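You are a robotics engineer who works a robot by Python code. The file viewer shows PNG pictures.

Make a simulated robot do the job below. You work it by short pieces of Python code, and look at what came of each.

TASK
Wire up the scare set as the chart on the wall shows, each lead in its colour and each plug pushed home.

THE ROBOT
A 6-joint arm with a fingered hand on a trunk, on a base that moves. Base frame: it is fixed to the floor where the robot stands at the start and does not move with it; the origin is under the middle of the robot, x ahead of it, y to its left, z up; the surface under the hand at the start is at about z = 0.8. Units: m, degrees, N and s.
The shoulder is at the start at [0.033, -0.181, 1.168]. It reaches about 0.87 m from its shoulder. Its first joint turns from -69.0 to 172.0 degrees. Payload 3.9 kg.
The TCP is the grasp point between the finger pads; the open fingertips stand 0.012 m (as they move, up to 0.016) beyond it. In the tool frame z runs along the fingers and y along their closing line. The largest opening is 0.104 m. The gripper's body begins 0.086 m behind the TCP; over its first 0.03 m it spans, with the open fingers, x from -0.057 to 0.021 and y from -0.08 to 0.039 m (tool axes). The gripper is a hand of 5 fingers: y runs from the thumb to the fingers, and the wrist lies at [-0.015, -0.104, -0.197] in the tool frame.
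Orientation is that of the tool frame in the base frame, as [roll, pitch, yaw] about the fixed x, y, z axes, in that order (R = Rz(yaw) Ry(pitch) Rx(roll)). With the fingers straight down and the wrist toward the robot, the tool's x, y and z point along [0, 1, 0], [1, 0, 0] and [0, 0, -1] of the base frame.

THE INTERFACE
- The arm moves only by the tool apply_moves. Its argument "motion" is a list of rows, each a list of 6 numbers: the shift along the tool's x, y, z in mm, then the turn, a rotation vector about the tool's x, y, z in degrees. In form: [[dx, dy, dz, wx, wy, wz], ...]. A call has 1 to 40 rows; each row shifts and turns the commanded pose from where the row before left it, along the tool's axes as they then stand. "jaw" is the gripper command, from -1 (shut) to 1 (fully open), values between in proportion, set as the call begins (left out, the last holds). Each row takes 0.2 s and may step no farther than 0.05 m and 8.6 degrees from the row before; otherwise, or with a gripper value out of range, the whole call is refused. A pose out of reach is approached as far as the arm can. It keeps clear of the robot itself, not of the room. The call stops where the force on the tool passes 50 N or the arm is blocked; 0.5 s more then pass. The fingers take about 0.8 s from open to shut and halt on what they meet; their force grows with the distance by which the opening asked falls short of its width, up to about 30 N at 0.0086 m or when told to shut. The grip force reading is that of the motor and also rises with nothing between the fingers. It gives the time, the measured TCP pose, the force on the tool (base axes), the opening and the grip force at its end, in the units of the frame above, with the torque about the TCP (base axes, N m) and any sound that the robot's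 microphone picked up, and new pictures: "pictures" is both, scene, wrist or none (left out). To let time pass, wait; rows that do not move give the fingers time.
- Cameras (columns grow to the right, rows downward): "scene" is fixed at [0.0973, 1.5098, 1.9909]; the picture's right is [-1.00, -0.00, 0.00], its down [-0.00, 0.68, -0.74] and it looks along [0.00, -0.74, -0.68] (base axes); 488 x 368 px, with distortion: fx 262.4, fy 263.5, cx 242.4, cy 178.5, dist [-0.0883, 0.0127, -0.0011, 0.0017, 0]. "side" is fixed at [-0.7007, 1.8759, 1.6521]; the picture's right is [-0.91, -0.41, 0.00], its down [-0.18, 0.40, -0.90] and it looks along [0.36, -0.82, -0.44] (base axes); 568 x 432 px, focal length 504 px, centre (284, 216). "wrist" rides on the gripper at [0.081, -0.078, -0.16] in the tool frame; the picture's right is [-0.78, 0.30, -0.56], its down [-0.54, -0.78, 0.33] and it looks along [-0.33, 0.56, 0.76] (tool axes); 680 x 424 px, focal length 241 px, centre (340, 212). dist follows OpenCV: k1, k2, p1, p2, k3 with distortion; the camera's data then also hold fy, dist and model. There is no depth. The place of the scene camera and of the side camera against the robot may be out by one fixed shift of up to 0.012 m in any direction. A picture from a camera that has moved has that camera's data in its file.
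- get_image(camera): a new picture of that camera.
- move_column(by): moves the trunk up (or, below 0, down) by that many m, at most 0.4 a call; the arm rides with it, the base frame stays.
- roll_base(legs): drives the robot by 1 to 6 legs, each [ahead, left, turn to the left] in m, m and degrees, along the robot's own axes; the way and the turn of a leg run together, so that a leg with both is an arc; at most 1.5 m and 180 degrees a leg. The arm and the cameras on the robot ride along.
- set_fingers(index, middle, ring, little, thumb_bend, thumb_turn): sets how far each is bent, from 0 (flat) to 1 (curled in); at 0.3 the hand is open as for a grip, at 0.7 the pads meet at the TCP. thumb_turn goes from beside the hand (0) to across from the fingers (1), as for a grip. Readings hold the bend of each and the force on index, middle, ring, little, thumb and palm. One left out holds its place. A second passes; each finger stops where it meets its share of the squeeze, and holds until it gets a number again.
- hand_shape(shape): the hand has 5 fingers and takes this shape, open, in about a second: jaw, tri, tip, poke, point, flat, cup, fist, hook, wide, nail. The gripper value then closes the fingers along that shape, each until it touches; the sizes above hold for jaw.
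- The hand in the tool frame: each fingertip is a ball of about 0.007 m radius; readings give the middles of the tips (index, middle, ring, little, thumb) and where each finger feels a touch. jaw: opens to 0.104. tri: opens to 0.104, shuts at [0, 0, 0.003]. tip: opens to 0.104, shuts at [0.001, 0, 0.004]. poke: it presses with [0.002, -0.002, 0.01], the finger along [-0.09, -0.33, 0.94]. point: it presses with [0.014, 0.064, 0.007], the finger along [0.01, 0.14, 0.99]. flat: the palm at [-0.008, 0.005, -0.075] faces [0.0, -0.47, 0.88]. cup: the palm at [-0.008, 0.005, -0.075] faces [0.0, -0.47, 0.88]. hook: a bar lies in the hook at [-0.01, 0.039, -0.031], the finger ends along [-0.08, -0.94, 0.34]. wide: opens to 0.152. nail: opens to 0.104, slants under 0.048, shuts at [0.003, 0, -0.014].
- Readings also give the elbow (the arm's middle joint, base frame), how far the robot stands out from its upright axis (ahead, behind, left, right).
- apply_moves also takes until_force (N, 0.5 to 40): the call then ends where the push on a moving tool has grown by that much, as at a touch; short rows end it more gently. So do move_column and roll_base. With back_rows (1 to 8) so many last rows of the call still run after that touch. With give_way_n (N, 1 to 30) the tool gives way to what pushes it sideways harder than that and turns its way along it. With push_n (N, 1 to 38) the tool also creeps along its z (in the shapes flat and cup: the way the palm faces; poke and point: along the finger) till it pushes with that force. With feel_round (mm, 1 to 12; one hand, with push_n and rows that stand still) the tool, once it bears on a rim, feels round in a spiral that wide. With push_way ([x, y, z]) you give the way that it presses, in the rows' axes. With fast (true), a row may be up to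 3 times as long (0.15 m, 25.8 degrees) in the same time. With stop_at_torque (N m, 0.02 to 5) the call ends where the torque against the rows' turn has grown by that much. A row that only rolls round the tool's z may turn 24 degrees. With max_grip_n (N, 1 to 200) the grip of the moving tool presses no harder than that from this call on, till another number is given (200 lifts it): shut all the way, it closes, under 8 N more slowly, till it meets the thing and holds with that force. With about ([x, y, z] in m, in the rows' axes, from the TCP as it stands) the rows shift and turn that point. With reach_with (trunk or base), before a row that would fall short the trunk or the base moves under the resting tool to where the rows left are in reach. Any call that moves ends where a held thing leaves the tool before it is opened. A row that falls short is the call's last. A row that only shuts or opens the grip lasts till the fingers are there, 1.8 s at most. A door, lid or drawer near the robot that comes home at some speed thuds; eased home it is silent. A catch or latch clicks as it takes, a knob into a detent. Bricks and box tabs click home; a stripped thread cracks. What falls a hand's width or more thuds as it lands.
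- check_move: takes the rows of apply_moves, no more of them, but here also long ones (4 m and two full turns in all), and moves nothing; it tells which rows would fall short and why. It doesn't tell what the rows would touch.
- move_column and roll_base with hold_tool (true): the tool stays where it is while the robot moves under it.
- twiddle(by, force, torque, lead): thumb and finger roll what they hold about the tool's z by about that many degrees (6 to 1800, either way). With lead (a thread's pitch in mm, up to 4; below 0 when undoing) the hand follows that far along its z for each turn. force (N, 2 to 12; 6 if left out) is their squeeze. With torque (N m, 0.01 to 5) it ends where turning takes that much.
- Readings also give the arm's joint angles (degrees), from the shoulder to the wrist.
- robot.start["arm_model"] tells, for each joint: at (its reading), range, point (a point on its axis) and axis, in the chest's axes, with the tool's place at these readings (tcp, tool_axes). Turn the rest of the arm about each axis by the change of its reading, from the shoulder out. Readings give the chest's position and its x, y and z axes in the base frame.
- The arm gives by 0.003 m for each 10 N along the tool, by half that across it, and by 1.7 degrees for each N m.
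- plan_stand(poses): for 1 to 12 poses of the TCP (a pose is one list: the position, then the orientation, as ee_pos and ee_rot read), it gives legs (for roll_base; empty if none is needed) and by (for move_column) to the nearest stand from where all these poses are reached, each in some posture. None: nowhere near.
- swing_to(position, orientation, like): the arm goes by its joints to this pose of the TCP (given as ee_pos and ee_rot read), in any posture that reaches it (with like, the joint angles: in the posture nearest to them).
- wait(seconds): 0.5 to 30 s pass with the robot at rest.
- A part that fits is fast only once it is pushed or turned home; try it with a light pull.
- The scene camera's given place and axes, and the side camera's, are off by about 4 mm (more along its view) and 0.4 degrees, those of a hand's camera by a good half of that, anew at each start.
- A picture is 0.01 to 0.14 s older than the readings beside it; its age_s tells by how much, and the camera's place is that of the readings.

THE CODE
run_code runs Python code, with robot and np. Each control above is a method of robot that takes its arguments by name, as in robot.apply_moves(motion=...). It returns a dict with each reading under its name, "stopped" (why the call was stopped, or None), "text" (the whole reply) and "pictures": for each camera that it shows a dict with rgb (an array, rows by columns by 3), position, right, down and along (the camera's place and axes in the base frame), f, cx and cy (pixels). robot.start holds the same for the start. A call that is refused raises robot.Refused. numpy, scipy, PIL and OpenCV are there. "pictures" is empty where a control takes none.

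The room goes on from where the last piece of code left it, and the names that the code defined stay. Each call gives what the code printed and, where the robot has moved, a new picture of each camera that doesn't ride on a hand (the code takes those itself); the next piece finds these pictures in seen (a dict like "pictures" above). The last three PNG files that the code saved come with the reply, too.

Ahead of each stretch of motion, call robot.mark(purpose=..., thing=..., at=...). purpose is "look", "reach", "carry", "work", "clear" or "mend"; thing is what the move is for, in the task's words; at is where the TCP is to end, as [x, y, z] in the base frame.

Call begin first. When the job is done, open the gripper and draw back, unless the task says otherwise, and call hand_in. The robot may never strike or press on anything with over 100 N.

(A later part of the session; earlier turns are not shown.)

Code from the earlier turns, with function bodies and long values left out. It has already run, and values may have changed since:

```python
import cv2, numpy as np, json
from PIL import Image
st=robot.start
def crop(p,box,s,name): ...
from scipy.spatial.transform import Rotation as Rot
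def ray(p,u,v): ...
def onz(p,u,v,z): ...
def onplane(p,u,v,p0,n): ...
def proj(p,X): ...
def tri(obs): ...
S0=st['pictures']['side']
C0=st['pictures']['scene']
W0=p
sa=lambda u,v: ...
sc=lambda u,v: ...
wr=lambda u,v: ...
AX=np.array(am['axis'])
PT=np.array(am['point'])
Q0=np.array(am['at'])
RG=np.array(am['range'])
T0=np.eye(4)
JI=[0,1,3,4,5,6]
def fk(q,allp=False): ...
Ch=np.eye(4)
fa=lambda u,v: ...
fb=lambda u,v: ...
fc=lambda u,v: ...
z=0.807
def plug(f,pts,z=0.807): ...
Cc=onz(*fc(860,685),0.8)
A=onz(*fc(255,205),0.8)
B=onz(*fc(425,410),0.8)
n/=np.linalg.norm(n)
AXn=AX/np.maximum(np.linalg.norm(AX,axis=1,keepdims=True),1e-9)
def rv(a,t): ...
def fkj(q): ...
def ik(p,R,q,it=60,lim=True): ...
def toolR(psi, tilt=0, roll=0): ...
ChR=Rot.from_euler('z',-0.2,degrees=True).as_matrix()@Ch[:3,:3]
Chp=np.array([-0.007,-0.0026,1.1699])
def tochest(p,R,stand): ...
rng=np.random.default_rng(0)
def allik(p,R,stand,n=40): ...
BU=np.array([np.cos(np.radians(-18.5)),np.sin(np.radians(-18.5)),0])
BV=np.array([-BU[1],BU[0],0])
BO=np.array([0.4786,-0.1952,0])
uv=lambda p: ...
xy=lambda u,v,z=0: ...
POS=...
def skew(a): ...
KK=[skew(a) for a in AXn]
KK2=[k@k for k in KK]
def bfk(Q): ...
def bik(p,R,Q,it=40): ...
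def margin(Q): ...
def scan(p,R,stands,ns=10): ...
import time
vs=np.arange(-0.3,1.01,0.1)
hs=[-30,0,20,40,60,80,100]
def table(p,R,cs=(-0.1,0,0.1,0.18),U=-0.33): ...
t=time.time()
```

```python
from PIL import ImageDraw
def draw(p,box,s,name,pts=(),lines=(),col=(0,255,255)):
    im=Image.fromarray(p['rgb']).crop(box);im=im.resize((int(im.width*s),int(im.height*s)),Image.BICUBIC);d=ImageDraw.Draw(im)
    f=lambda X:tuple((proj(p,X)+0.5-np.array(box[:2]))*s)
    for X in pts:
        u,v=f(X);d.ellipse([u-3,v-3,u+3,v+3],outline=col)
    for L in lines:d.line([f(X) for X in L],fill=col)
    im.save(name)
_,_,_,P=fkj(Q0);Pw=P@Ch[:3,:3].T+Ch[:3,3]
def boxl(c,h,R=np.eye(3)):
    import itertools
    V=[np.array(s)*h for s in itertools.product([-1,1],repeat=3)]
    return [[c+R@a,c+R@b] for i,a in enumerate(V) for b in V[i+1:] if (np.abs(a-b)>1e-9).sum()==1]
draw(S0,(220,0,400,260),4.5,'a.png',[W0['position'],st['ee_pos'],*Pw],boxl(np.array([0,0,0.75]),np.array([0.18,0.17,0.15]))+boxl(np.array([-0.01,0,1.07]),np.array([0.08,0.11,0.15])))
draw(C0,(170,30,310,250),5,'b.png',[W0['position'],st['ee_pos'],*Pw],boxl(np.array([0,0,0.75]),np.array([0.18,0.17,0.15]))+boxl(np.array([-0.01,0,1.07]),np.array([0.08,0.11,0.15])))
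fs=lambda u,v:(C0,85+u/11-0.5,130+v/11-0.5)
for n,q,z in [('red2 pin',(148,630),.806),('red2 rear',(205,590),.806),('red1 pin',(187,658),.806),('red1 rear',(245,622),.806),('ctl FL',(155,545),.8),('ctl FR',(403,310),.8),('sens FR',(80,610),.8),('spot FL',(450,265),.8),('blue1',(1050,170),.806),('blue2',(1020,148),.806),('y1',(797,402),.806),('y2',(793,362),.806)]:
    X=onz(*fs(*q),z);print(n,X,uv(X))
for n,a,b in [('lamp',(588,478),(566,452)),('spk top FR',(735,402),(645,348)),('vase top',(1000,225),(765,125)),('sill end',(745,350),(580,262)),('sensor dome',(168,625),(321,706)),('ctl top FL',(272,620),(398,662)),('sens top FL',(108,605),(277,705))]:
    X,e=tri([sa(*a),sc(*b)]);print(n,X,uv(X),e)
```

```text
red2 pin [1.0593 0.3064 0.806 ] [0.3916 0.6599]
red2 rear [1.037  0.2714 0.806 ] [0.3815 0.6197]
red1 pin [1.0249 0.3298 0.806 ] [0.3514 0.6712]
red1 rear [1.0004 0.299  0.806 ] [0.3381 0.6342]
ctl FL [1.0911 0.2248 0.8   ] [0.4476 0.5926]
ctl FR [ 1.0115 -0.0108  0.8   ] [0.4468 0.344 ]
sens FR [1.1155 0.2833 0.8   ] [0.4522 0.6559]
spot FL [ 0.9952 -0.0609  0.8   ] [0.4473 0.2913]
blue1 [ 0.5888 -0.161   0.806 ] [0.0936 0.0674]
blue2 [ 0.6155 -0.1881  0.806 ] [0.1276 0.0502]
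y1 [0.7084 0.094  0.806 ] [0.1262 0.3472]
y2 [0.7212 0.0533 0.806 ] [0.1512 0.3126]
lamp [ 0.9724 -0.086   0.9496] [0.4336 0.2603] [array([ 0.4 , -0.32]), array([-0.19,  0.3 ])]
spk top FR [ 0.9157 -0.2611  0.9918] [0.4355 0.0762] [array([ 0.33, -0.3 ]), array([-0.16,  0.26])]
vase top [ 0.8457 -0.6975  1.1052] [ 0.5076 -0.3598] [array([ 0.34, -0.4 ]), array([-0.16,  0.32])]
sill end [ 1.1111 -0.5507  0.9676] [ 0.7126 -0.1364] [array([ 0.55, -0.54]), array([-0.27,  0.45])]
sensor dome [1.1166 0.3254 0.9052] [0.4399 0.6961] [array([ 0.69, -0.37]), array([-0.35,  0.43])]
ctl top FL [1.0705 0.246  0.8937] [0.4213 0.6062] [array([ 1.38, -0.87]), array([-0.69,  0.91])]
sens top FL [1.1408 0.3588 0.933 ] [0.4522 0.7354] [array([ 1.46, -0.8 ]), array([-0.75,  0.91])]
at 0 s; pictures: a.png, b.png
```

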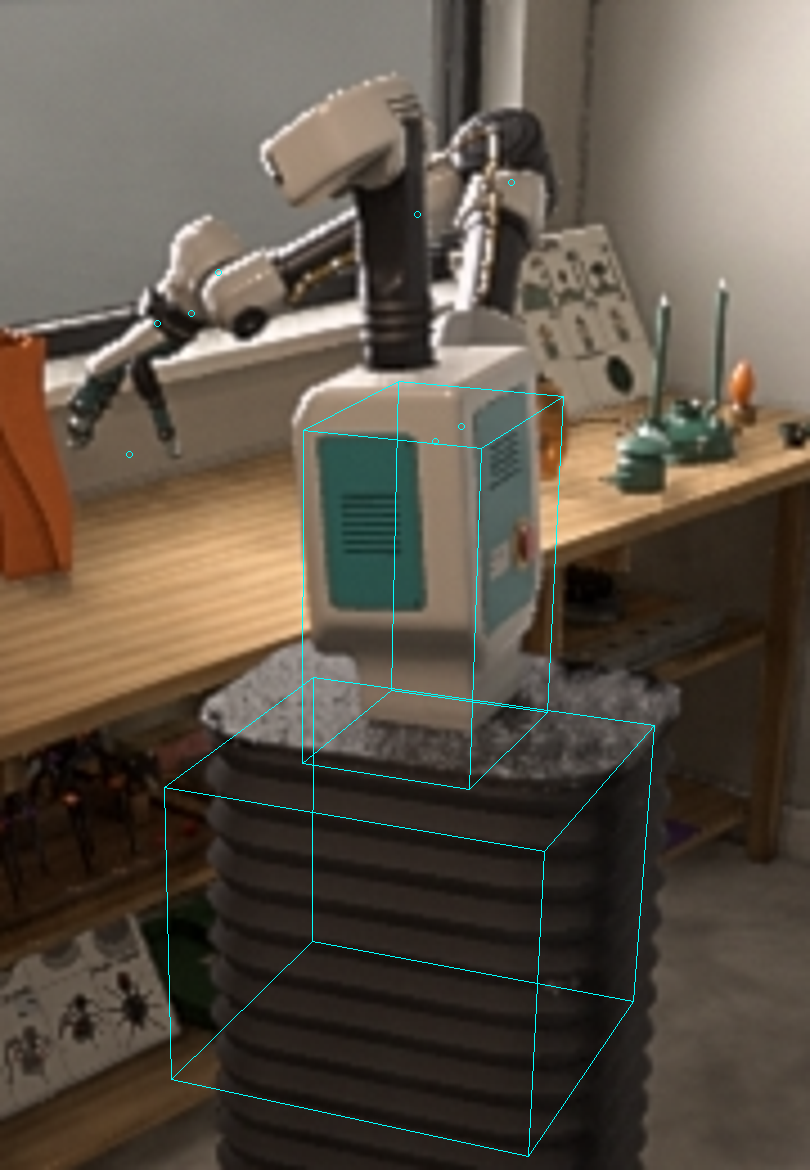

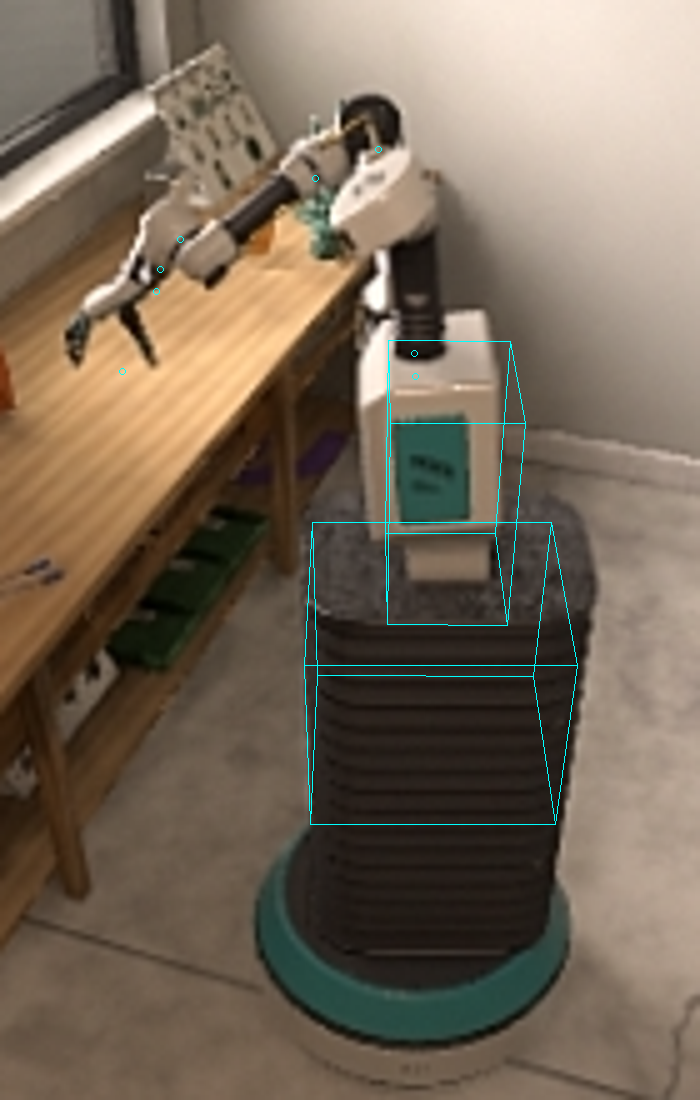

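```python
from scipy.spatial.transform import Slerp
def hd(psi):return np.array([np.cos(np.radians(psi)),np.sin(np.radians(psi)),0])
OBS=[((0.413,0.51),(0.093,0.2),(0.7,0.99)),((0.40,0.50),(0.235,0.32),(0.7,0.98)),((0.418,0.54),(0.36,0.61),(0.7,0.89)),((0.41,0.49),(0.67,0.75),(0.7,0.935)),((0.42,0.56),(-0.42,-0.28),(0.7,1.11)),((0.66,1),(-2,2),(0,2)),((0,1),(-2,0.8),(0,0.8))]
def boxd(X,b):
    b=np.array(b);d=np.maximum(np.maximum(b[:,0]-X,X-b[:,1]),0);return np.linalg.norm(d,axis=-1)
def armpts(Q):
    p,R,J,P=bfk(Q);a6=J[:,3:,4]*4;a7=J[:,3:,5]*4;wc=P[:,4]-0.0618*a6
    S=[];r=[]
    for t in(0.5,0.75,1):S.append(P[:,1]*(1-t)+P[:,2]*t);r.append(0.055)
    for t in(0.25,0.5,0.75,1):S.append(P[:,2]*(1-t)+wc*t);r.append(0.045)
    for t in(-0.03,0,0.05):S.append(P[:,4]+a7*t);r.append(0.045)
    return np.stack(S,1),np.array(r),J,p
def evalq(Q,stands):
    # Q (n,7), stands (n,4): joint margin, least singular value, clearance to room, to own trunk
    S,r,J,p=armpts(Q);sv=np.linalg.svd(J,compute_uv=False)[:,-1]
    Sr=S@ChR.T+Chp
    own=np.minimum(boxd(Sr,((-0.21,0.17),(-0.18,0.18),(0,0.95))),boxd(Sr,((-0.1,0.11),(-0.12,0.12),(0.9,1.55))))-r
    h=np.radians(stands[:,2])[:,None]
    W=np.stack([np.cos(h)*Sr[...,0]-np.sin(h)*Sr[...,1]+stands[:,0:1],np.sin(h)*Sr[...,0]+np.cos(h)*Sr[...,1]+stands[:,1:2],Sr[...,2]+stands[:,3:4]],-1)
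    B=np.stack([(W-BO)@BU,(W-BO)@BV,W[...,2]],-1)
    room=np.min([boxd(B,b) for b in OBS],0)-r
    return margin(Q),sv,room.min(1),own.min(1)
def btochest(p,R,stands):
    Rz=Rot.from_euler('z',stands[:,2:3],degrees=True).as_matrix();Rc=Rz@ChR
    pc=Rz@Chp+np.stack([stands[:,0],stands[:,1],stands[:,3]],1)
    return np.einsum('nji,nj->ni',Rc,p-pc),Rc.transpose(0,2,1)@R
def dense(wps,dp=0.05,da=12):
    # waypoints (pos,psi,tilt,roll)
    out=[wps[0]]
    for a,b in zip(wps[:-1],wps[1:]):
        n=int(np.ceil(max(np.linalg.norm(np.array(b[0])-a[0])/dp,np.abs(np.array(b[1:])-a[1:]).max()/da,1e-6)))
        for k in range(1,n+1):
            t=k/n;out.append((np.array(a[0])*(1-t)+np.array(b[0])*t,*(np.array(a[1:])*(1-t)+np.array(b[1:])*t)))
    return out
def search(wps,stands,ns=6,top=8,show=True):
    D=dense(wps);stands=np.repeat(np.array(stands,float),ns,0)
    Q=RG[:,0]+(0.1+0.8*rng.random((len(stands),7)))*(RG[:,1]-RG[:,0])
    M=None;Qs=None
    for i,w in enumerate(D):
        pc,Rc=btochest(np.array(w[0]),toolR(*w[1:]),stands);Qn,ok=bik(pc,Rc,Q,40 if i==0 else 10)
        if i==0:
            key=np.c_[stands*1000,Qn/10].round();_,ix=np.unique(key,axis=0,return_index=True);m=np.zeros(len(ok),bool);m[ix]=True;ok&=m
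            Qs=Qn;M=np.full((len(Q),4),1e3)
        else: ok&=np.abs(Qn-Q).max(1)<45
        Q=Qn[ok];stands=stands[ok];Qs=Qs[ok];M=M[ok]
        if not len(Q):
            if show:print('none at',i,w)
            return []
        M=np.minimum(M,np.stack(evalq(Q,stands),1))
    sc_=np.minimum.reduce([M[:,0]/15,M[:,1]/0.05,M[:,2]/0.04,M[:,3]/0.04])
    o=np.argsort(-sc_);res=[(sc_[k],stands[k],Qs[k],Q[k],M[k]) for k in o]
    if show:
        for s,a,q0,q1,m in res[:top]:print('%.2f'%s,'uv',uv([*a[:2],0]).round(3),a[2:],q0[JI].round().astype(int),q1[JI].round().astype(int),m.round(3))
    return res
def pickins(pk,psi,jack,pj,roll=0,tilt=10):
    pk=np.array(pk,float);jack=np.array(jack,float);up=np.array([0,0,1.])
    return [(pk+0.08*up,psi,tilt,0),(pk,psi,tilt,0),(pk+0.06*up,psi,tilt,0),(jack-0.12*hd(pj)+0.03*up,pj,tilt,roll),(jack-0.06*hd(pj),pj,tilt,roll),(jack-0.012*hd(pj),pj,tilt,roll)]
def grid(us,vs,hs,cs):return [(*xy(u,v)[:2],h,c) for u in us for v in vs for h in hs for c in cs]
G=grid([-0.325],np.arange(-0.1,0.5,0.05),np.arange(10,81,10),[0,0.05,0.1,0.14,0.18])
for roll in(0,15,30):
    print('roll',roll);t=time.time()
    r=search(pickins([0.595,-0.166,0.81],-138,[0.917,-0.187,0.846],-18,roll),G,ns=8)
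print(time.time()-t)
```

```text
roll 0
none at 16 (array([ 0.8599, -0.1685,  0.846 ]), np.float64(-18.0), np.float64(10.0), np.float64(0.0))
roll 15
0.24 uv [-0.325  0.4  ] [20.    0.18] [-44  81  67 -61  79  30] [  32   49   36 -160   71  -80] [3.535 0.013 0.014 0.123]
0.21 uv [-0.325  0.45 ] [20.    0.18] [-49  81  60 -56  80  21] [  33   52   28 -157   65  -86] [6.999 0.011 0.014 0.132]
roll 30
0.36 uv [-0.325  0.35 ] [20.    0.18] [-31  74  72 -72  85  41] [  32   49   33 -144   68  -85] [15.442  0.03   0.014  0.123]
0.36 uv [-0.325  0.3  ] [20.    0.18] [-20  67  76 -83  91  50] [  34   45   38 -149   71  -79] [7.995 0.048 0.014 0.114]
0.36 uv [-0.325  0.2  ] [30.    0.18] [-31  72  84 -72  77  60] [  25   48   46 -144   74  -66] [8.744 0.035 0.014 0.116]
0.36 uv [-0.325  0.1  ] [40.    0.18] [-33  72  88 -68  69  69] [  22   50   48 -142   75  -56] [8.622 0.032 0.014 0.118]
0.36 uv [-0.325 -0.1  ] [60.    0.18] [-26  67  84 -67  66  83] [  30   52   30 -143   72  -49] [9.546 0.044 0.014 0.113]
0.36 uv [-0.325  0.   ] [50.    0.18] [-30  69  88 -67  66  77] [  23   51   43 -141   75  -50] [8.628 0.037 0.014 0.115]
0.22 uv [-0.325 -0.05 ] [50.    0.18] [-13  57  84 -83  80  85] [  35   46   35 -151   75  -51] [3.257 0.052 0.014 0.096]
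0.20 uv [-0.325  0.15 ] [20.  0.] [-30 108 102 -43  72  67] [-61 143  61 -32  45 -60] [2.928 0.054 0.015 0.105]
2.513516426086426
at 0 s; pictures: none, as the robot has not moved
```

```python
def search(wps,stands,ns=6,top=8,show=True,wr=0.012,q0=None):
    D=dense(wps);stands=np.repeat(np.array(stands,float),ns if q0 is None else 1,0)
    Q=RG[:,0]+(0.1+0.8*rng.random((len(stands),7)))*(RG[:,1]-RG[:,0]) if q0 is None else np.tile(np.array(q0,float),(len(stands),1))
    for i,w in enumerate(D):
        pc,Rc=btochest(np.array(w[0]),toolR(*w[1:]),stands);Qn,ok=bik(pc,Rc,Q,40 if i==0 else 10)
        if i==0:
            key=np.c_[stands*1000,Qn/10].round();_,ix=np.unique(key,axis=0,return_index=True);m=np.zeros(len(ok),bool);m[ix]=True;ok&=m
            Qs=Qn;M=np.full((len(Q),4),1e3)
        else: ok&=np.abs(Qn-Q).max(1)<45
        Q=Qn[ok];stands=stands[ok];Qs=Qs[ok];M=M[ok]
        if not len(Q):
            if show:print('none at',i,w)
            return []
        M=np.minimum(M,np.stack(evalq(Q,stands),1))
    sc_=np.minimum.reduce([M[:,0]/15,M[:,1]/0.05,M[:,2]/wr,M[:,3]/0.04])
    o=np.argsort(-sc_);res=[(sc_[k],stands[k],Qs[k],Q[k],M[k]) for k in o]
    if show:
        for s,a,q0,q1,m in res[:top]:print('%.2f'%s,'uv',uv([*a[:2],0]).round(3),a[2:],q0[JI].round().astype(int),q1[JI].round().astype(int),m.round(3))
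    return res
UP=np.array([0,0,1.])
def pickins(pk,psi,jack,pj,roll=0,tilt=10,midroll=35):
    pk=np.array(pk,float);jack=np.array(jack,float);pre=jack-0.12*hd(pj)+0.03*UP
    return [(pk+0.06*UP,psi,tilt,0),(pk,psi,tilt,0),(pk+0.04*UP,psi,tilt,0),(0.7*pk+0.3*pre+0.05*UP,0.75*psi+0.25*pj,tilt,midroll),(pre,pj,tilt,max(roll,midroll*0.7)),(jack-0.06*hd(pj),pj,tilt,roll),(jack-0.012*hd(pj),pj,tilt,roll)]
G=grid([-0.325],np.arange(-0.15,0.5,0.025),np.arange(10,81,5),[0.1,0.14,0.18])
for roll in(20,30,40):
    print('roll',roll)
    r=search(pickins([0.595,-0.166,0.81],-138,[0.917,-0.187,0.846],-18,roll),G,ns=8,top=6)
    for s,a,q0,q1,m in [x for x in r if x[2][5]<0][:3]:print('  neg %.2f'%s,'uv',uv([*a[:2],0]).round(3),a[2:],q0[JI].round().astype(int),q1[JI].round().astype(int),m.round(3))
eul=lambda R:Rot.from_matrix(R).as_euler('xyz',degrees=True)
pose=lambda p,*a:[*map(float,p),*map(float,eul(toolR(*a)))]
print(robot.plan_stand(poses=[pose([0.595,-0.166,0.81],-138,10),pose([0.568,-0.137,0.81],-138,10),pose([0.905,-0.183,0.846],-18,10,30)])['text'])
```

```text
roll 20
0.74 uv [-0.325 -0.025] [55.    0.18] [-33  67  85 -65  63  76] [  29   51   37 -153   81  -48] [11.097  0.042  0.014  0.123]
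0.74 uv [-0.325  0.075] [45.    0.18] [-36  70  86 -66  66  68] [  25   50   46 -152   82  -52] [11.671  0.037  0.014  0.121]
0.71 uv [-0.325  0.125] [40.    0.18] [-36  70  85 -67  68  64] [  24   49   48 -153   82  -55] [10.975  0.036  0.014  0.118]
0.66 uv [-0.325  0.175] [35.    0.18] [-35  70  84 -69  72  60] [  25   48   49 -154   81  -59] [9.859 0.037 0.015 0.116]
0.58 uv [-0.325 -0.075] [60.    0.18] [-31  66  83 -65  63  78] [  35   51   27 -155   78  -48] [8.745 0.036 0.014 0.122]
0.56 uv [-0.325 -0.1  ] [65.    0.18] [-39  72  84 -53  55  74] [  34   54   22 -152   76  -48] [11.695  0.028  0.014  0.129]
roll 30
1.20 uv [-0.325  0.025] [45.    0.18] [-19  59  84 -81  78  77] [  27   48   44 -146   76  -53] [17.949  0.063  0.014  0.109]
1.18 uv [-0.325 -0.025] [50.    0.18] [-17  58  83 -81  77  81] [  29   49   39 -146   75  -50] [17.718  0.059  0.014  0.107]
1.13 uv [-0.325  0.125] [35.    0.18] [-20  60  83 -83  83  69] [  27   47   47 -147   76  -60] [16.996  0.061  0.014  0.112]
1.11 uv [-0.325 -0.05 ] [55.    0.18] [-23  62  83 -74  70  80] [  26   52   38 -142   74  -48] [22.18   0.056  0.014  0.114]
1.06 uv [-0.325  0.175] [30.    0.18] [-19  61  81 -85  86  64] [  28   46   46 -148   75  -65] [15.922  0.061  0.014  0.111]
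1.03 uv [-0.325  0.05 ] [45.    0.18] [-27  64  85 -75  73  73] [  22   51   46 -142   75  -52] [22.497  0.052  0.014  0.118]
roll 40
1.04 uv [-0.325  0.2  ] [25.    0.14] [-16  64  85 -83  91  65] [  28   48   49 -136   75  -70] [20.315  0.052  0.013  0.117]
1.04 uv [-0.325  0.275] [20.    0.18] [-12  59  74 -92  96  52] [  34   45   34 -137   67  -84] [18.121  0.052  0.012  0.113]
1.04 uv [-0.325  0.2  ] [25.    0.18] [-11  56  79 -92  94  62] [  30   44   40 -138   69  -74] [20.105  0.063  0.012  0.105]
1.04 uv [-0.325  0.175] [25.    0.18] [ -7  53  79 -96  97  64] [  33   42   40 -142   70  -73] [16.335  0.064  0.012  0.097]
1.03 uv [-0.325  0.175] [30.    0.18] [-19  61  81 -85  86  64] [  24   48   44 -133   68  -70] [25.242  0.061  0.012  0.113]
1.03 uv [-0.325  0.15 ] [30.    0.18] [-13  56  81 -90  90  67] [  27   46   43 -137   69  -68] [20.931  0.068  0.012  0.105]
legs: [[0.375, 0.15, 0.0]]
by: 0.0
at 0 s; pictures: scene, side
```

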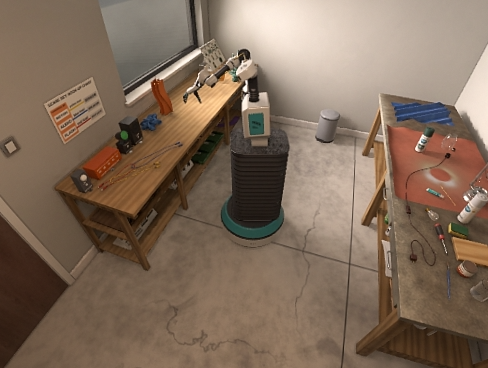

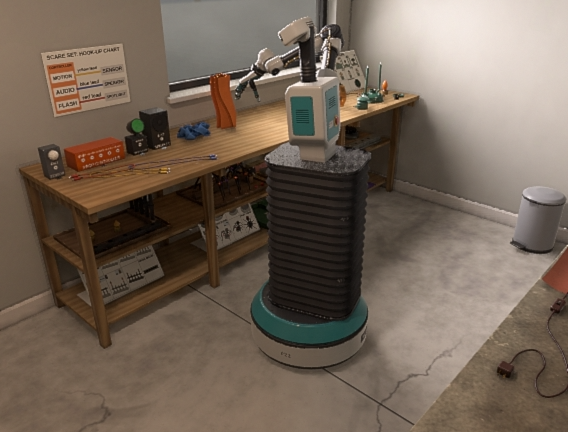

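```python
LOG=[];PICS=[]
cur=dict(st)
def upd(r,show=True):
    global cur
    cur=r;LOG.append({k:v for k,v in r.items() if k not in('pictures',)})
    if show:print('t',r['time_s'],'stop',r['stopped'],'pos',r['ee_pos'],'rot',r['ee_rot'],'F',r['contact_force'],'T',r['wrist_torque'],'open',r['opening'],'grip',r['grip_force'],'q',r['joint angles'],r.get('sound',''))
    return r
def snap():
    p=robot.get_image(camera='wrist')['pictures']['wrist'];p['ee_pos']=np.array(cur['ee_pos']);p['ee_rot']=np.array(cur['ee_rot']);PICS.append(p);print('pic',len(PICS)-1);return p
def leg(u,v,h):
    x,y,h0=cur['robot x, y, heading'];d=xy(u,v)[:2]-[x,y];a=np.radians(h0);d=np.array([[np.cos(a),np.sin(a)],[-np.sin(a),np.cos(a)]])@d
    th=np.radians(h-h0)
    if abs(th)>1e-4:d=np.linalg.solve(np.array([[np.sin(th)/th,-(1-np.cos(th))/th],[(1-np.cos(th))/th,np.sin(th)/th]]),d)
    return [float(d[0]),float(d[1]),float(h-h0)]
W0['ee_pos']=np.array(st['ee_pos']);W0['ee_rot']=np.array(st['ee_rot']);PICS.append(W0)
w=pickins([0.595,-0.166,0.81],-138,[0.917,-0.187,0.846],-18,30)+pickins([0.568,-0.137,0.81],-138,[0.917,-0.187,0.846],-18,30)[::-1]
r=search(w,grid([-0.32],np.arange(0,0.15,0.01),np.arange(34,51,2),[0.18]),ns=8,top=5)
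L=leg(-0.32,0.06,42);print(L)
robot.mark(purpose='reach',thing='blue lead, inner plug',at=[0.595,-0.166,0.81])
r=upd(robot.roll_base(legs=[L]));print(r['text']);print(uv([*r['robot x, y, heading'][:2],0]))
p=snap();crop(p,(0,0,680,424),2,'a.png')
```

```text
1.20 uv [-0.32  0.04] [44.    0.18] [-21  60  85 -80  77  76] [-20  56  91 -85  77  83] [19.301  0.06   0.014  0.102]
1.20 uv [-0.32  0.02] [46.    0.18] [-21  60  85 -80  76  78] [-20  56  91 -85  76  84] [18.575  0.061  0.014  0.101]
1.20 uv [-0.32 -0.  ] [48.    0.18] [-20  59  85 -80  75  79] [-19  55  90 -85  76  86] [17.98   0.062  0.014  0.1  ]
1.19 uv [-0.32  0.06] [42.    0.18] [-22  60  85 -80  78  75] [-21  57  91 -85  77  81] [19.324  0.06   0.014  0.104]
1.17 uv [-0.32  0.05] [42.    0.18] [-19  59  85 -83  80  76] [-18  55  91 -87  79  82] [17.597  0.064  0.014  0.1  ]
[0.17184600760064364, -0.10419132683033207, 41.8]
t 2.8 stop None pos [0.7723, 0.0323, 1.065] rot [-179.9, -0.1, 132.0] F [0.3, -0.3, 0.1] T [0.02, -0.03, 0.02] open 0.1035 grip 0.0 q [-0.9, 126.0, 0.0, 129.0, 80.9, -36.9, 58.0] 
time_s: 2.8
ee_pos: [0.7723, 0.0323, 1.065]
ee_rot: [-179.9, -0.1, 132.0]
contact_force: [0.3, -0.3, 0.1]
wrist_torque: [0.02, -0.03, 0.02]
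opening: 0.1035
grip_force: 0.0
shape: jaw
bend: [0.3, 0.3, 0.3, 0.3, 0.3, 0.97]
finger forces: [0.0, 0.1, 0.0, 0.0, 0.0, 0.1]
fingertips: [[0.0063, 0.0581, 0.0028], [-0.0103, 0.0589, 0.0037], [-0.0271, 0.059, 0.0], [-0.043, 0.0566, -0.0193], [0.0005, -0.0593, 0.0017]]
joint angles: [-0.9, 126.0, 0.0, 129.0, 80.9, -36.9, 58.0]
elbow: [0.5557, -0.3103, 1.3585]
trunk travel left (down, up): [-0.275, 0.182]
robot x, y, heading: [0.1957, -0.0339, 42.0]
stands out: [0.55, 0.314, 0.296, 0.535]
chest position: [0.1956, -0.0415, 1.1698]
chest axes: [[0.7404, 0.6662, -0.0894], [-0.6686, 0.7436, 0.0036], [0.0689, 0.0571, 0.996]]
[-0.3195  0.0632]
pic 1
at 3 s; pictures: scene, side, a.png
```

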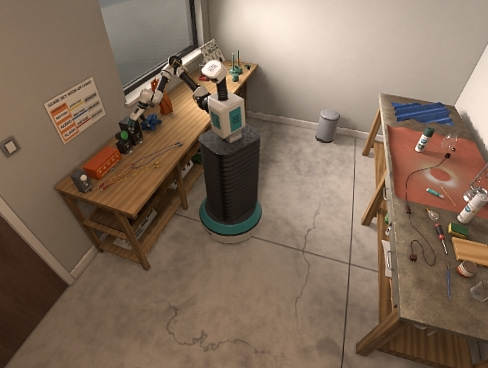

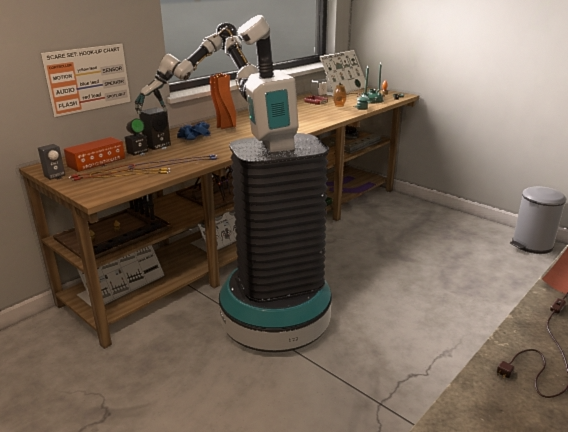

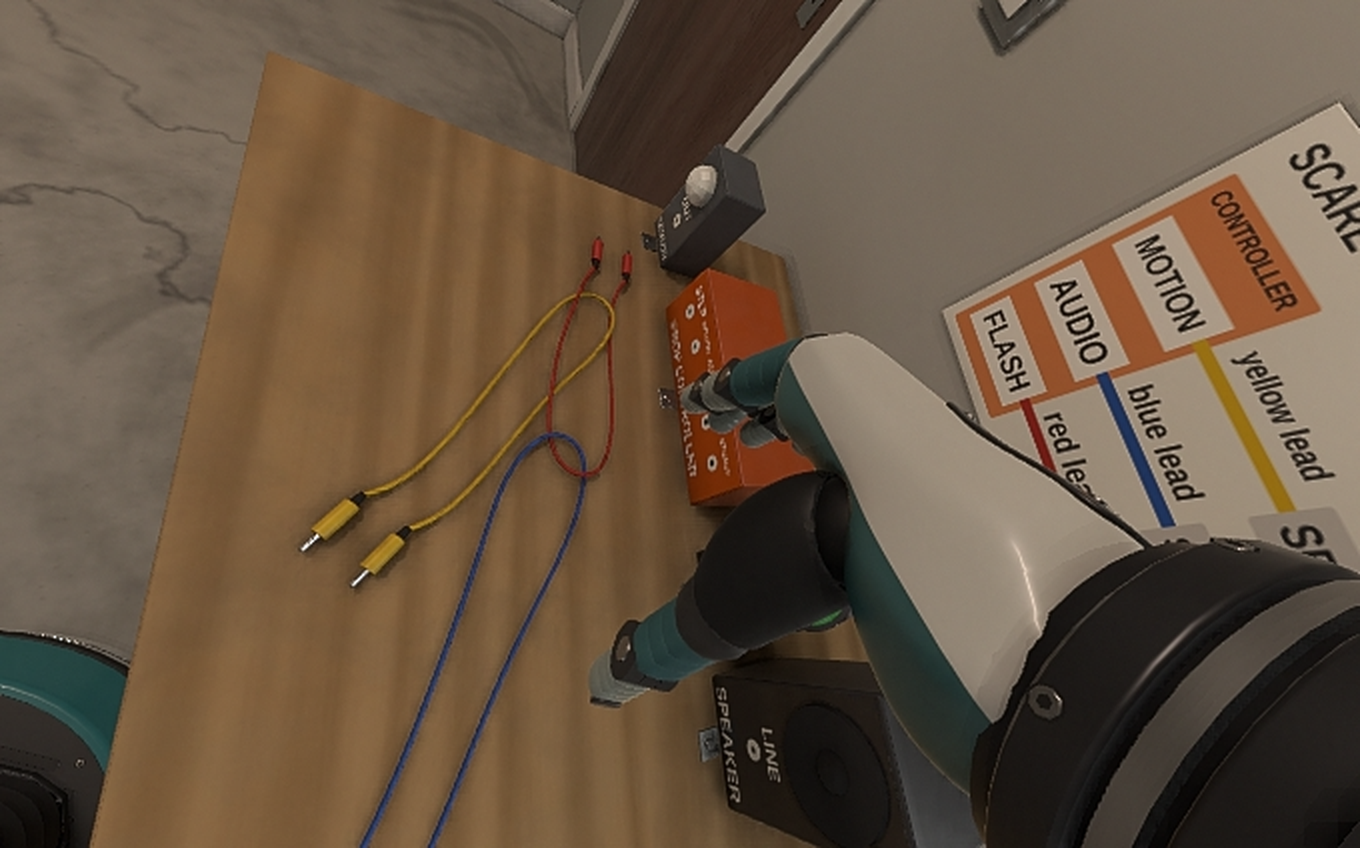

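```python
def rect(p,o,ex,ey,w,h,res,name=None):
    # picture resampled on a plane: o + a*ex + b*ey, a in 0..w, b in 0..h
    a,b=np.meshgrid(np.arange(0,w,res),np.arange(0,h,res))
    X=np.array(o)+a[...,None]*np.array(ex)+b[...,None]*np.array(ey)
    U=proj(p,X.reshape(-1,3)).reshape(*a.shape,2).astype(np.float32)
    im=cv2.remap(p['rgb'],U[...,0]-PO,U[...,1]-PO,cv2.INTER_CUBIC)
    if name:Image.fromarray(im).save(name)
    return im
PO=0.0
P1=PICS[1]
rect(P1,xy(0.42,0.65,0.91),-BV,-UP,0.33,0.12,0.00025,'a.png')
crop(P1,(255,110,335,250),8,'b.png')
crop(S0,(62,130,130,175),18,'c.png')
```

```text
at 3 s; pictures: a.png, b.png, c.png
```

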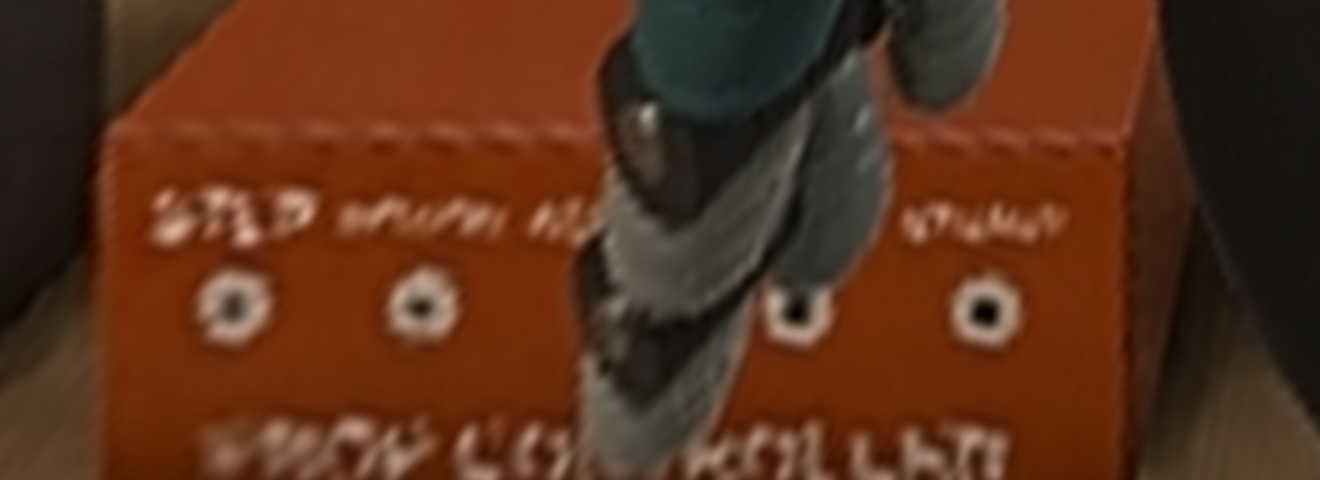

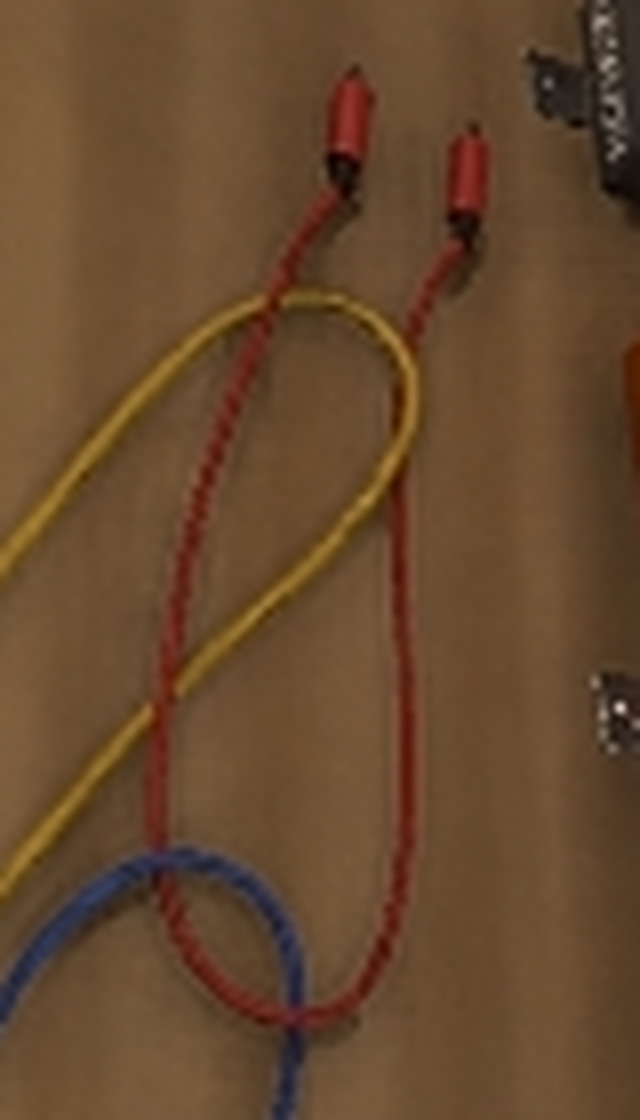

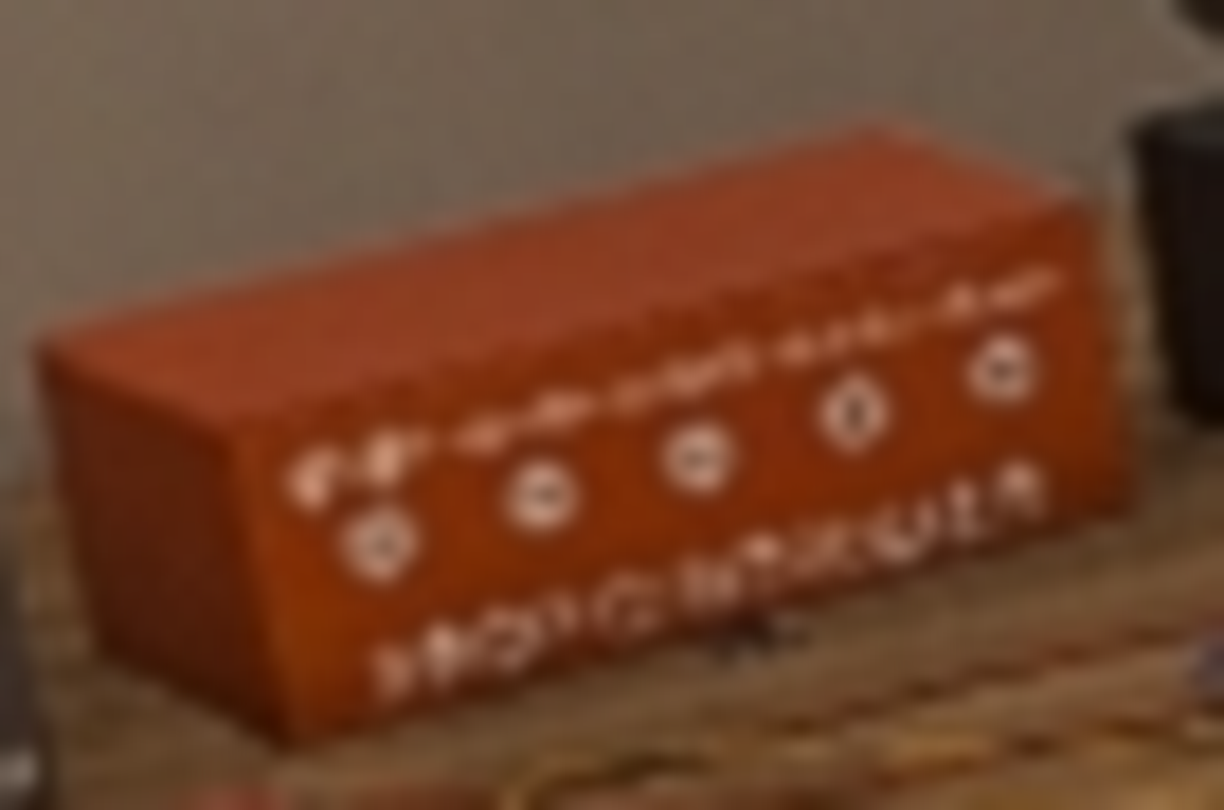

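```python
crop(P1,(140,235,220,305),13,'a.png');crop(P1,(345,320,425,424),10,'b.png')
def stand():
    x,y,h=cur['robot x, y, heading'];return np.array([x,y,h,cur['chest position'][2]-1.1699])
def chestT():
    T=np.eye(4);T[:3,:3]=Rot.from_matrix(np.array(cur['chest axes']).T).as_matrix();T[:3,3]=cur['chest position'];return T
s=stand();s[3]=0.18
hov=np.array([0.595,-0.166,0.90])
pc,Rc=tochest(hov,toolR(-138,10),s);qg=ik(pc,Rc,[-22,60,0,85,-80,78,75]);print(qg)
q0=np.array(cur['joint angles'])
Q=np.array([q0+(qg-q0)*t for t in np.linspace(0,1,11)])
pp,RR,_,_=bfk(Q);Rz=Rot.from_euler('z',s[2],degrees=True).as_matrix()
Wp=(pp@ChR.T+Chp)@Rz.T+[s[0],s[1],s[3]]
print(np.c_[[uv(x) for x in Wp],Wp[:,2],(Rz@ChR@RR)[:,2,2],np.stack(evalq(Q,np.tile(s,(11,1))),1)])
```

```text
[-29.7493  70.4514   0.      90.6325 -70.1283  70.3135  74.9487]
[[ 0.2004  0.3085  1.2477 -1.     15.      0.0506  0.4342  0.1389]
 [ 0.2185  0.3499  1.2613 -0.9781 18.8367  0.0506  0.4196  0.1477]
 [ 0.2263  0.3755  1.2702 -0.9274 22.6735  0.0349  0.4043  0.1552]
 [ 0.2247  0.3858  1.2683 -0.8716 26.5102  0.0127  0.3688  0.1612]
 [ 0.2154  0.3821  1.2511 -0.8317 30.347   0.008   0.329   0.1658]
 [ 0.2006  0.3652  1.2164 -0.8213 34.1837  0.0197  0.2882  0.1688]
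 [ 0.1825  0.3352  1.1651 -0.8445 38.0205  0.0212  0.2474  0.1704]
 [ 0.163   0.291   1.1008 -0.8941 41.8572  0.0146  0.2084  0.1703]
 [ 0.1431  0.2311  1.0296 -0.952  42.0206  0.0011  0.1742  0.1687]
 [ 0.1228  0.1551  0.9596 -0.9921 39.1356  0.0164  0.1527  0.1655]
 [ 0.1012  0.0646  0.9    -0.9848 36.2507  0.0348  0.1518  0.1609]]
at 3 s; pictures: a.png, b.png
```

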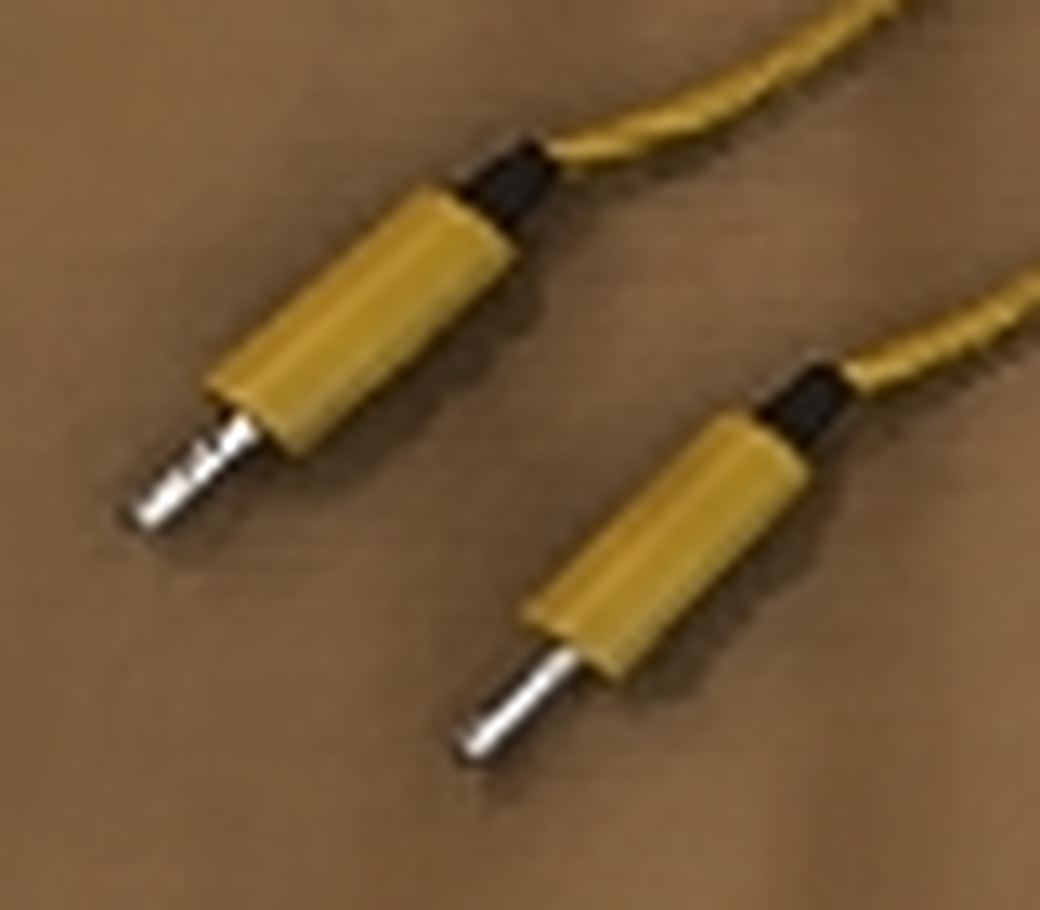

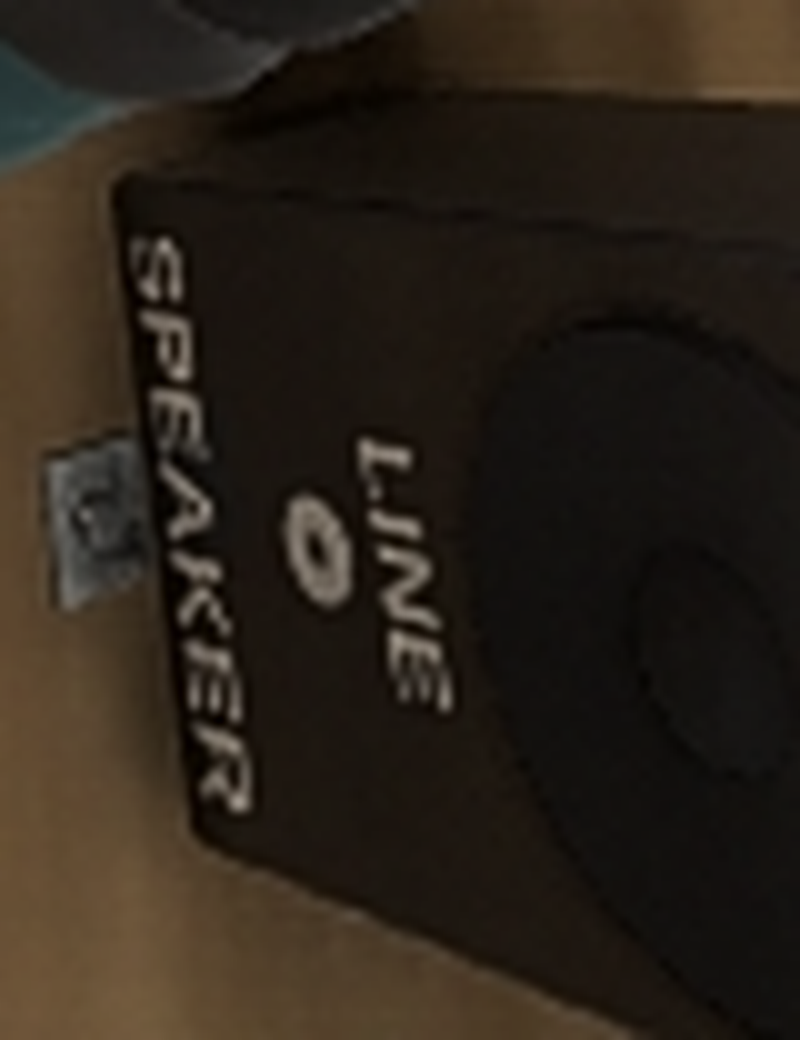

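```python
OB={} # name -> list of (pic index,u,v), pixel-corner convention
def ob(name,i,box,s,u,v):OB.setdefault(name,[]).append((i,box[0]+u/s,box[1]+v/s))
ob('spk',0,(200,0),7,652,525);ob('spk',1,(345,320),10,319,550)
ob('spkBL',0,(200,0),7,498,503);ob('spkBL',1,(345,320),10,113,180)
ob('spkBR',0,(200,0),7,703,752);ob('spkBR',1,(345,320),10,193,845)
ob('y1tip',0,(20,0),12,250,390);ob('y1tip',1,(140,235),13,142,520)
ob('y2tip',0,(20,0),12,726,545);ob('y2tip',1,(140,235),13,468,752)
for k,o in OB.items():print(k,tri([(PICS[i],u,v) for i,u,v in o]))
robot.mark(purpose='reach',thing='blue lead, inner plug',at=[0.595,-0.166,0.81])
r=upd(robot.move_column(by=0.18));print(r['chest position'],r['chest axes'],r['trunk travel left (down, up)'])
p=snap()
r=upd(robot.hand_shape(shape='tri'));print(r['text'])
```

```text
spk (array([ 0.908 , -0.1892,  0.851 ]), [array([-0.5 ,  0.23]), array([0.69, 0.21])])
spkBL (array([ 0.9286, -0.1397,  0.8015]), [array([-0.7 ,  0.27]), array([0.87, 0.24])])
spkBR (array([ 0.8913, -0.2399,  0.8047]), [array([-0.83,  0.35]), array([1.19, 0.38])])
y1tip (array([0.6584, 0.0987, 0.8092]), [array([-0.01,  0.02]), array([-0.03,  0.01])])
y2tip (array([0.6785, 0.0647, 0.8087]), [array([-0.05,  0.01]), array([-0.  ,  0.02])])
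t 5.6 stop None pos [0.7724, 0.0322, 1.2447] rot [-180.0, -0.1, 132.0] F [0.7, -0.6, -0.6] T [-0.01, 0.0, 0.03] open 0.1035 grip 0.1 q [-12.2, 132.9, 0.0, 124.8, 82.1, -28.9, 59.8] 
[0.1782, -0.0589, 1.3518] [[0.7437, 0.6685, -0.0007], [-0.6685, 0.7437, 0.0037], [0.0029, -0.0023, 1.0]] [-0.455, 0.002]
pic 2
t 6.5 stop None pos [0.772, 0.0308, 1.246] rot [-180.0, -0.1, 132.0] F [-0.4, 0.2, 0.5] T [0.03, -0.01, 0.02] open 0.102 grip 0.1 q [-12.1, 133.0, 0.0, 124.8, 82.4, -28.8, 59.6] 
time_s: 6.5
ee_pos: [0.772, 0.0308, 1.246]
ee_rot: [-180.0, -0.1, 132.0]
contact_force: [-0.4, 0.2, 0.5]
wrist_torque: [0.03, -0.01, 0.02]
opening: 0.102
grip_force: 0.1
shape: tri
bend: [0.31, 0.3, 0.93, 0.92, 0.3, 0.97]
finger forces: [0.0, 0.0, 0.0, 0.1, 0.0, 0.0]
fingertips: [[0.0083, 0.058, 0.0034], [-0.0089, 0.0592, 0.0047], [-0.0245, -0.0061, -0.0509], [-0.037, -0.0087, -0.0545], [0.0005, -0.0593, 0.0017]]
joint angles: [-12.1, 133.0, 0.0, 124.8, 82.4, -28.8, 59.6]
elbow: [0.5448, -0.2935, 1.5696]
trunk travel left (down, up): [-0.455, 0.002]
robot x, y, heading: [0.1957, -0.0339, 42.0]
stands out: [0.549, 0.314, 0.296, 0.508]
chest position: [0.1778, -0.0588, 1.3516]
chest axes: [[0.7437, 0.6685, -0.0005], [-0.6685, 0.7437, 0.0034], [0.0026, -0.0022, 1.0]]
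at 6 s; pictures: scene, side
```

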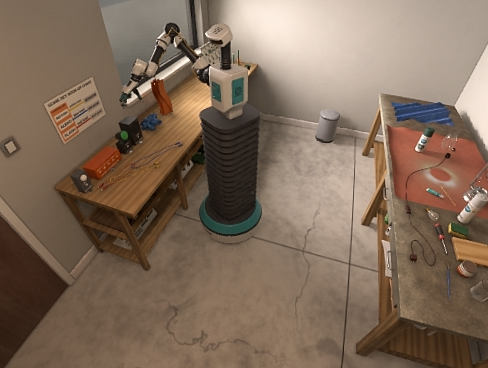

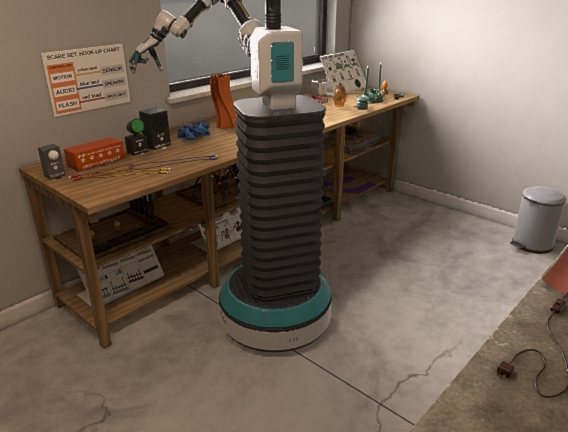

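```python
def setchest():
    global ChR,Chp
    x,y,h=cur['robot x, y, heading'];Rz=Rot.from_euler('z',h,degrees=True).as_matrix();T=chestT()
    ChR=Rz.T@T[:3,:3];Chp=Rz.T@(T[:3,3]-[x,y,0]);print(ChR,Chp)
def stand():
    x,y,h=cur['robot x, y, heading'];return np.array([x,y,h,0])
setchest()
def fkerr():
    T=chestT()@fk(np.array(cur['joint angles']));return T[:3,3]-cur['ee_pos']
print('fk err',fkerr())
SPK=np.array([0.908,-0.189,0.851])
for roll in(25,30,35,40):
    w=pickins([0.595,-0.166,0.813],-138,SPK,-18,roll)+pickins([0.568,-0.137,0.813],-138,SPK,-18,roll)[::-1]
    print(roll);r=search(w,[stand()],ns=30,top=2)
    r=search(pickins([0.595,-0.166,0.813],-138,SPK,-18,roll),[stand()],ns=30,top=2)
r=search(pickins([0.595,-0.166,0.813],-138,SPK,-18,30),grid([-0.32],np.arange(-0.1,0.3,0.02),np.arange(20,61,4),[0]),ns=8,top=8)
```

```text
[[ 1.      0.0008  0.0005]
 [-0.0008  1.     -0.0034]
 [-0.0005  0.0034  1.    ]] [-0.03   -0.0065  1.3516]
fk err [-0.0031  0.0025  0.0013]
25
0.65 uv [-0.319  0.063] [42.  0.] [-21  57  83 -85  82  76] [-21  53  89 -89  82  82] [9.778 0.068 0.024 0.124]
0.65 uv [-0.319  0.063] [42.  0.] [-21  57  83 -85  82  76] [  25   45   45 -154   81  -53] [9.778 0.068 0.024 0.126]
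30
1.14 uv [-0.319  0.063] [42.  0.] [-21  57  83 -85  82  76] [-21  53  89 -89  82  82] [17.153  0.068  0.024  0.124]
1.15 uv [-0.319  0.063] [42.  0.] [-21  57  83 -85  82  76] [  21   47   47 -147   77  -53] [17.218  0.068  0.024  0.129]
35
1.14 uv [-0.319  0.063] [42.  0.] [-21  57  83 -85  82  76] [-21  53  89 -89  82  82] [17.153  0.068  0.023  0.124]
1.37 uv [-0.319  0.063] [42.  0.] [-21  57  83 -85  82  76] [  18   49   47 -139   73  -54] [21.182  0.068  0.023  0.129]
40
1.14 uv [-0.319  0.063] [42.  0.] [-21  57  83 -85  82  76] [-21  53  89 -89  82  82] [17.152  0.068  0.022  0.124]
1.37 uv [-0.319  0.063] [42.  0.] [-21  57  83 -85  82  76] [  15   50   47 -132   68  -56] [21.182  0.068  0.022  0.129]
1.28 uv [-0.32  0.02] [48.  0.] [-24  59  83 -80  77  79] [  19   50   45 -144   76  -49] [20.436  0.064  0.024  0.132]
1.27 uv [-0.32 -0.02] [52.  0.] [-23  58  82 -80  75  81] [  20   50   42 -144   76  -47] [20.338  0.063  0.024  0.131]
1.25 uv [-0.32  0.06] [44.  0.] [-25  59  83 -81  78  76] [  18   49   47 -144   76  -52] [20.248  0.062  0.024  0.133]
1.23 uv [-0.32  0.1 ] [40.  0.] [-25  60  83 -81  80  72] [  18   49   48 -144   76  -55] [19.846  0.061  0.024  0.133]
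1.21 uv [-0.32  0.14] [36.  0.] [-25  60  82 -82  82  68] [  19   48   48 -145   76  -58] [19.185  0.061  0.024  0.132]
1.21 uv [-0.32  0.18] [32.  0.] [-24  61  80 -84  85  64] [  21   47   47 -146   75  -63] [18.241  0.061  0.024  0.13 ]
1.16 uv [-0.32 -0.04] [56.  0.] [-27  61  82 -75  70  81] [  17   53   42 -140   75  -45] [24.186  0.058  0.024  0.134]
1.13 uv [-0.32  0.  ] [52.  0.] [-29  62  84 -75  71  79] [  16   52   45 -140   75  -47] [24.377  0.057  0.024  0.135]
at 6 s; pictures: none, as the robot has not moved
```

```python
hov=np.array([0.596,-0.164,0.89])
pc,Rc=tochest(hov,toolR(-138,10),stand());qg=ik(pc,Rc,[-22,60,0,85,-80,78,75]);print(qg)
r=upd(robot.swing_to(position=hov.tolist(),orientation=eul(toolR(-138,10)).tolist(),like=qg.tolist()));print(r['text'])
print('fk err',fkerr())
p=snap();crop(p,(0,0,680,424),2,'a.png')
```

```text
[-22.0785  59.6393   0.      85.188  -81.979   81.0806  77.7916]
t 11.9 stop None pos [0.5955, -0.163, 0.8903] rot [179.7, -10.0, -137.8] F [0.0, -0.2, 0.0] T [0.04, 0.0, 0.03] open 0.102 grip 0.2 q [-22.3, 59.8, 0.0, 85.8, -81.8, 80.8, 78.1] 
time_s: 11.9
ee_pos: [0.5955, -0.163, 0.8903]
ee_rot: [179.7, -10.0, -137.8]
contact_force: [0.0, -0.2, 0.0]
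wrist_torque: [0.04, 0.0, 0.03]
opening: 0.102
grip_force: 0.2
shape: tri
bend: [0.31, 0.3, 0.95, 0.96, 0.3, 0.97]
finger forces: [0.1, 0.1, 0.0, 0.1, 0.0, 0.0]
fingertips: [[0.0083, 0.058, 0.0034], [-0.0089, 0.0592, 0.0047], [-0.0261, -0.0066, -0.0554], [-0.0361, -0.008, -0.0616], [-0.0001, -0.0602, 0.0024]]
joint angles: [-22.3, 59.8, 0.0, 85.8, -81.8, 80.8, 78.1]
elbow: [0.4888, -0.3987, 1.1888]
trunk travel left (down, up): [-0.455, 0.002]
robot x, y, heading: [0.1957, -0.0339, 42.0]
stands out: [0.308, 0.314, 0.296, 0.568]
chest position: [0.1765, -0.0582, 1.3531]
chest axes: [[0.7437, 0.6685, 0.0005], [-0.6685, 0.7437, 0.0039], [0.0023, -0.0032, 1.0]]
fk err [-0.0022  0.002   0.0027]
pic 3
at 12 s; pictures: scene, side, a.png
```

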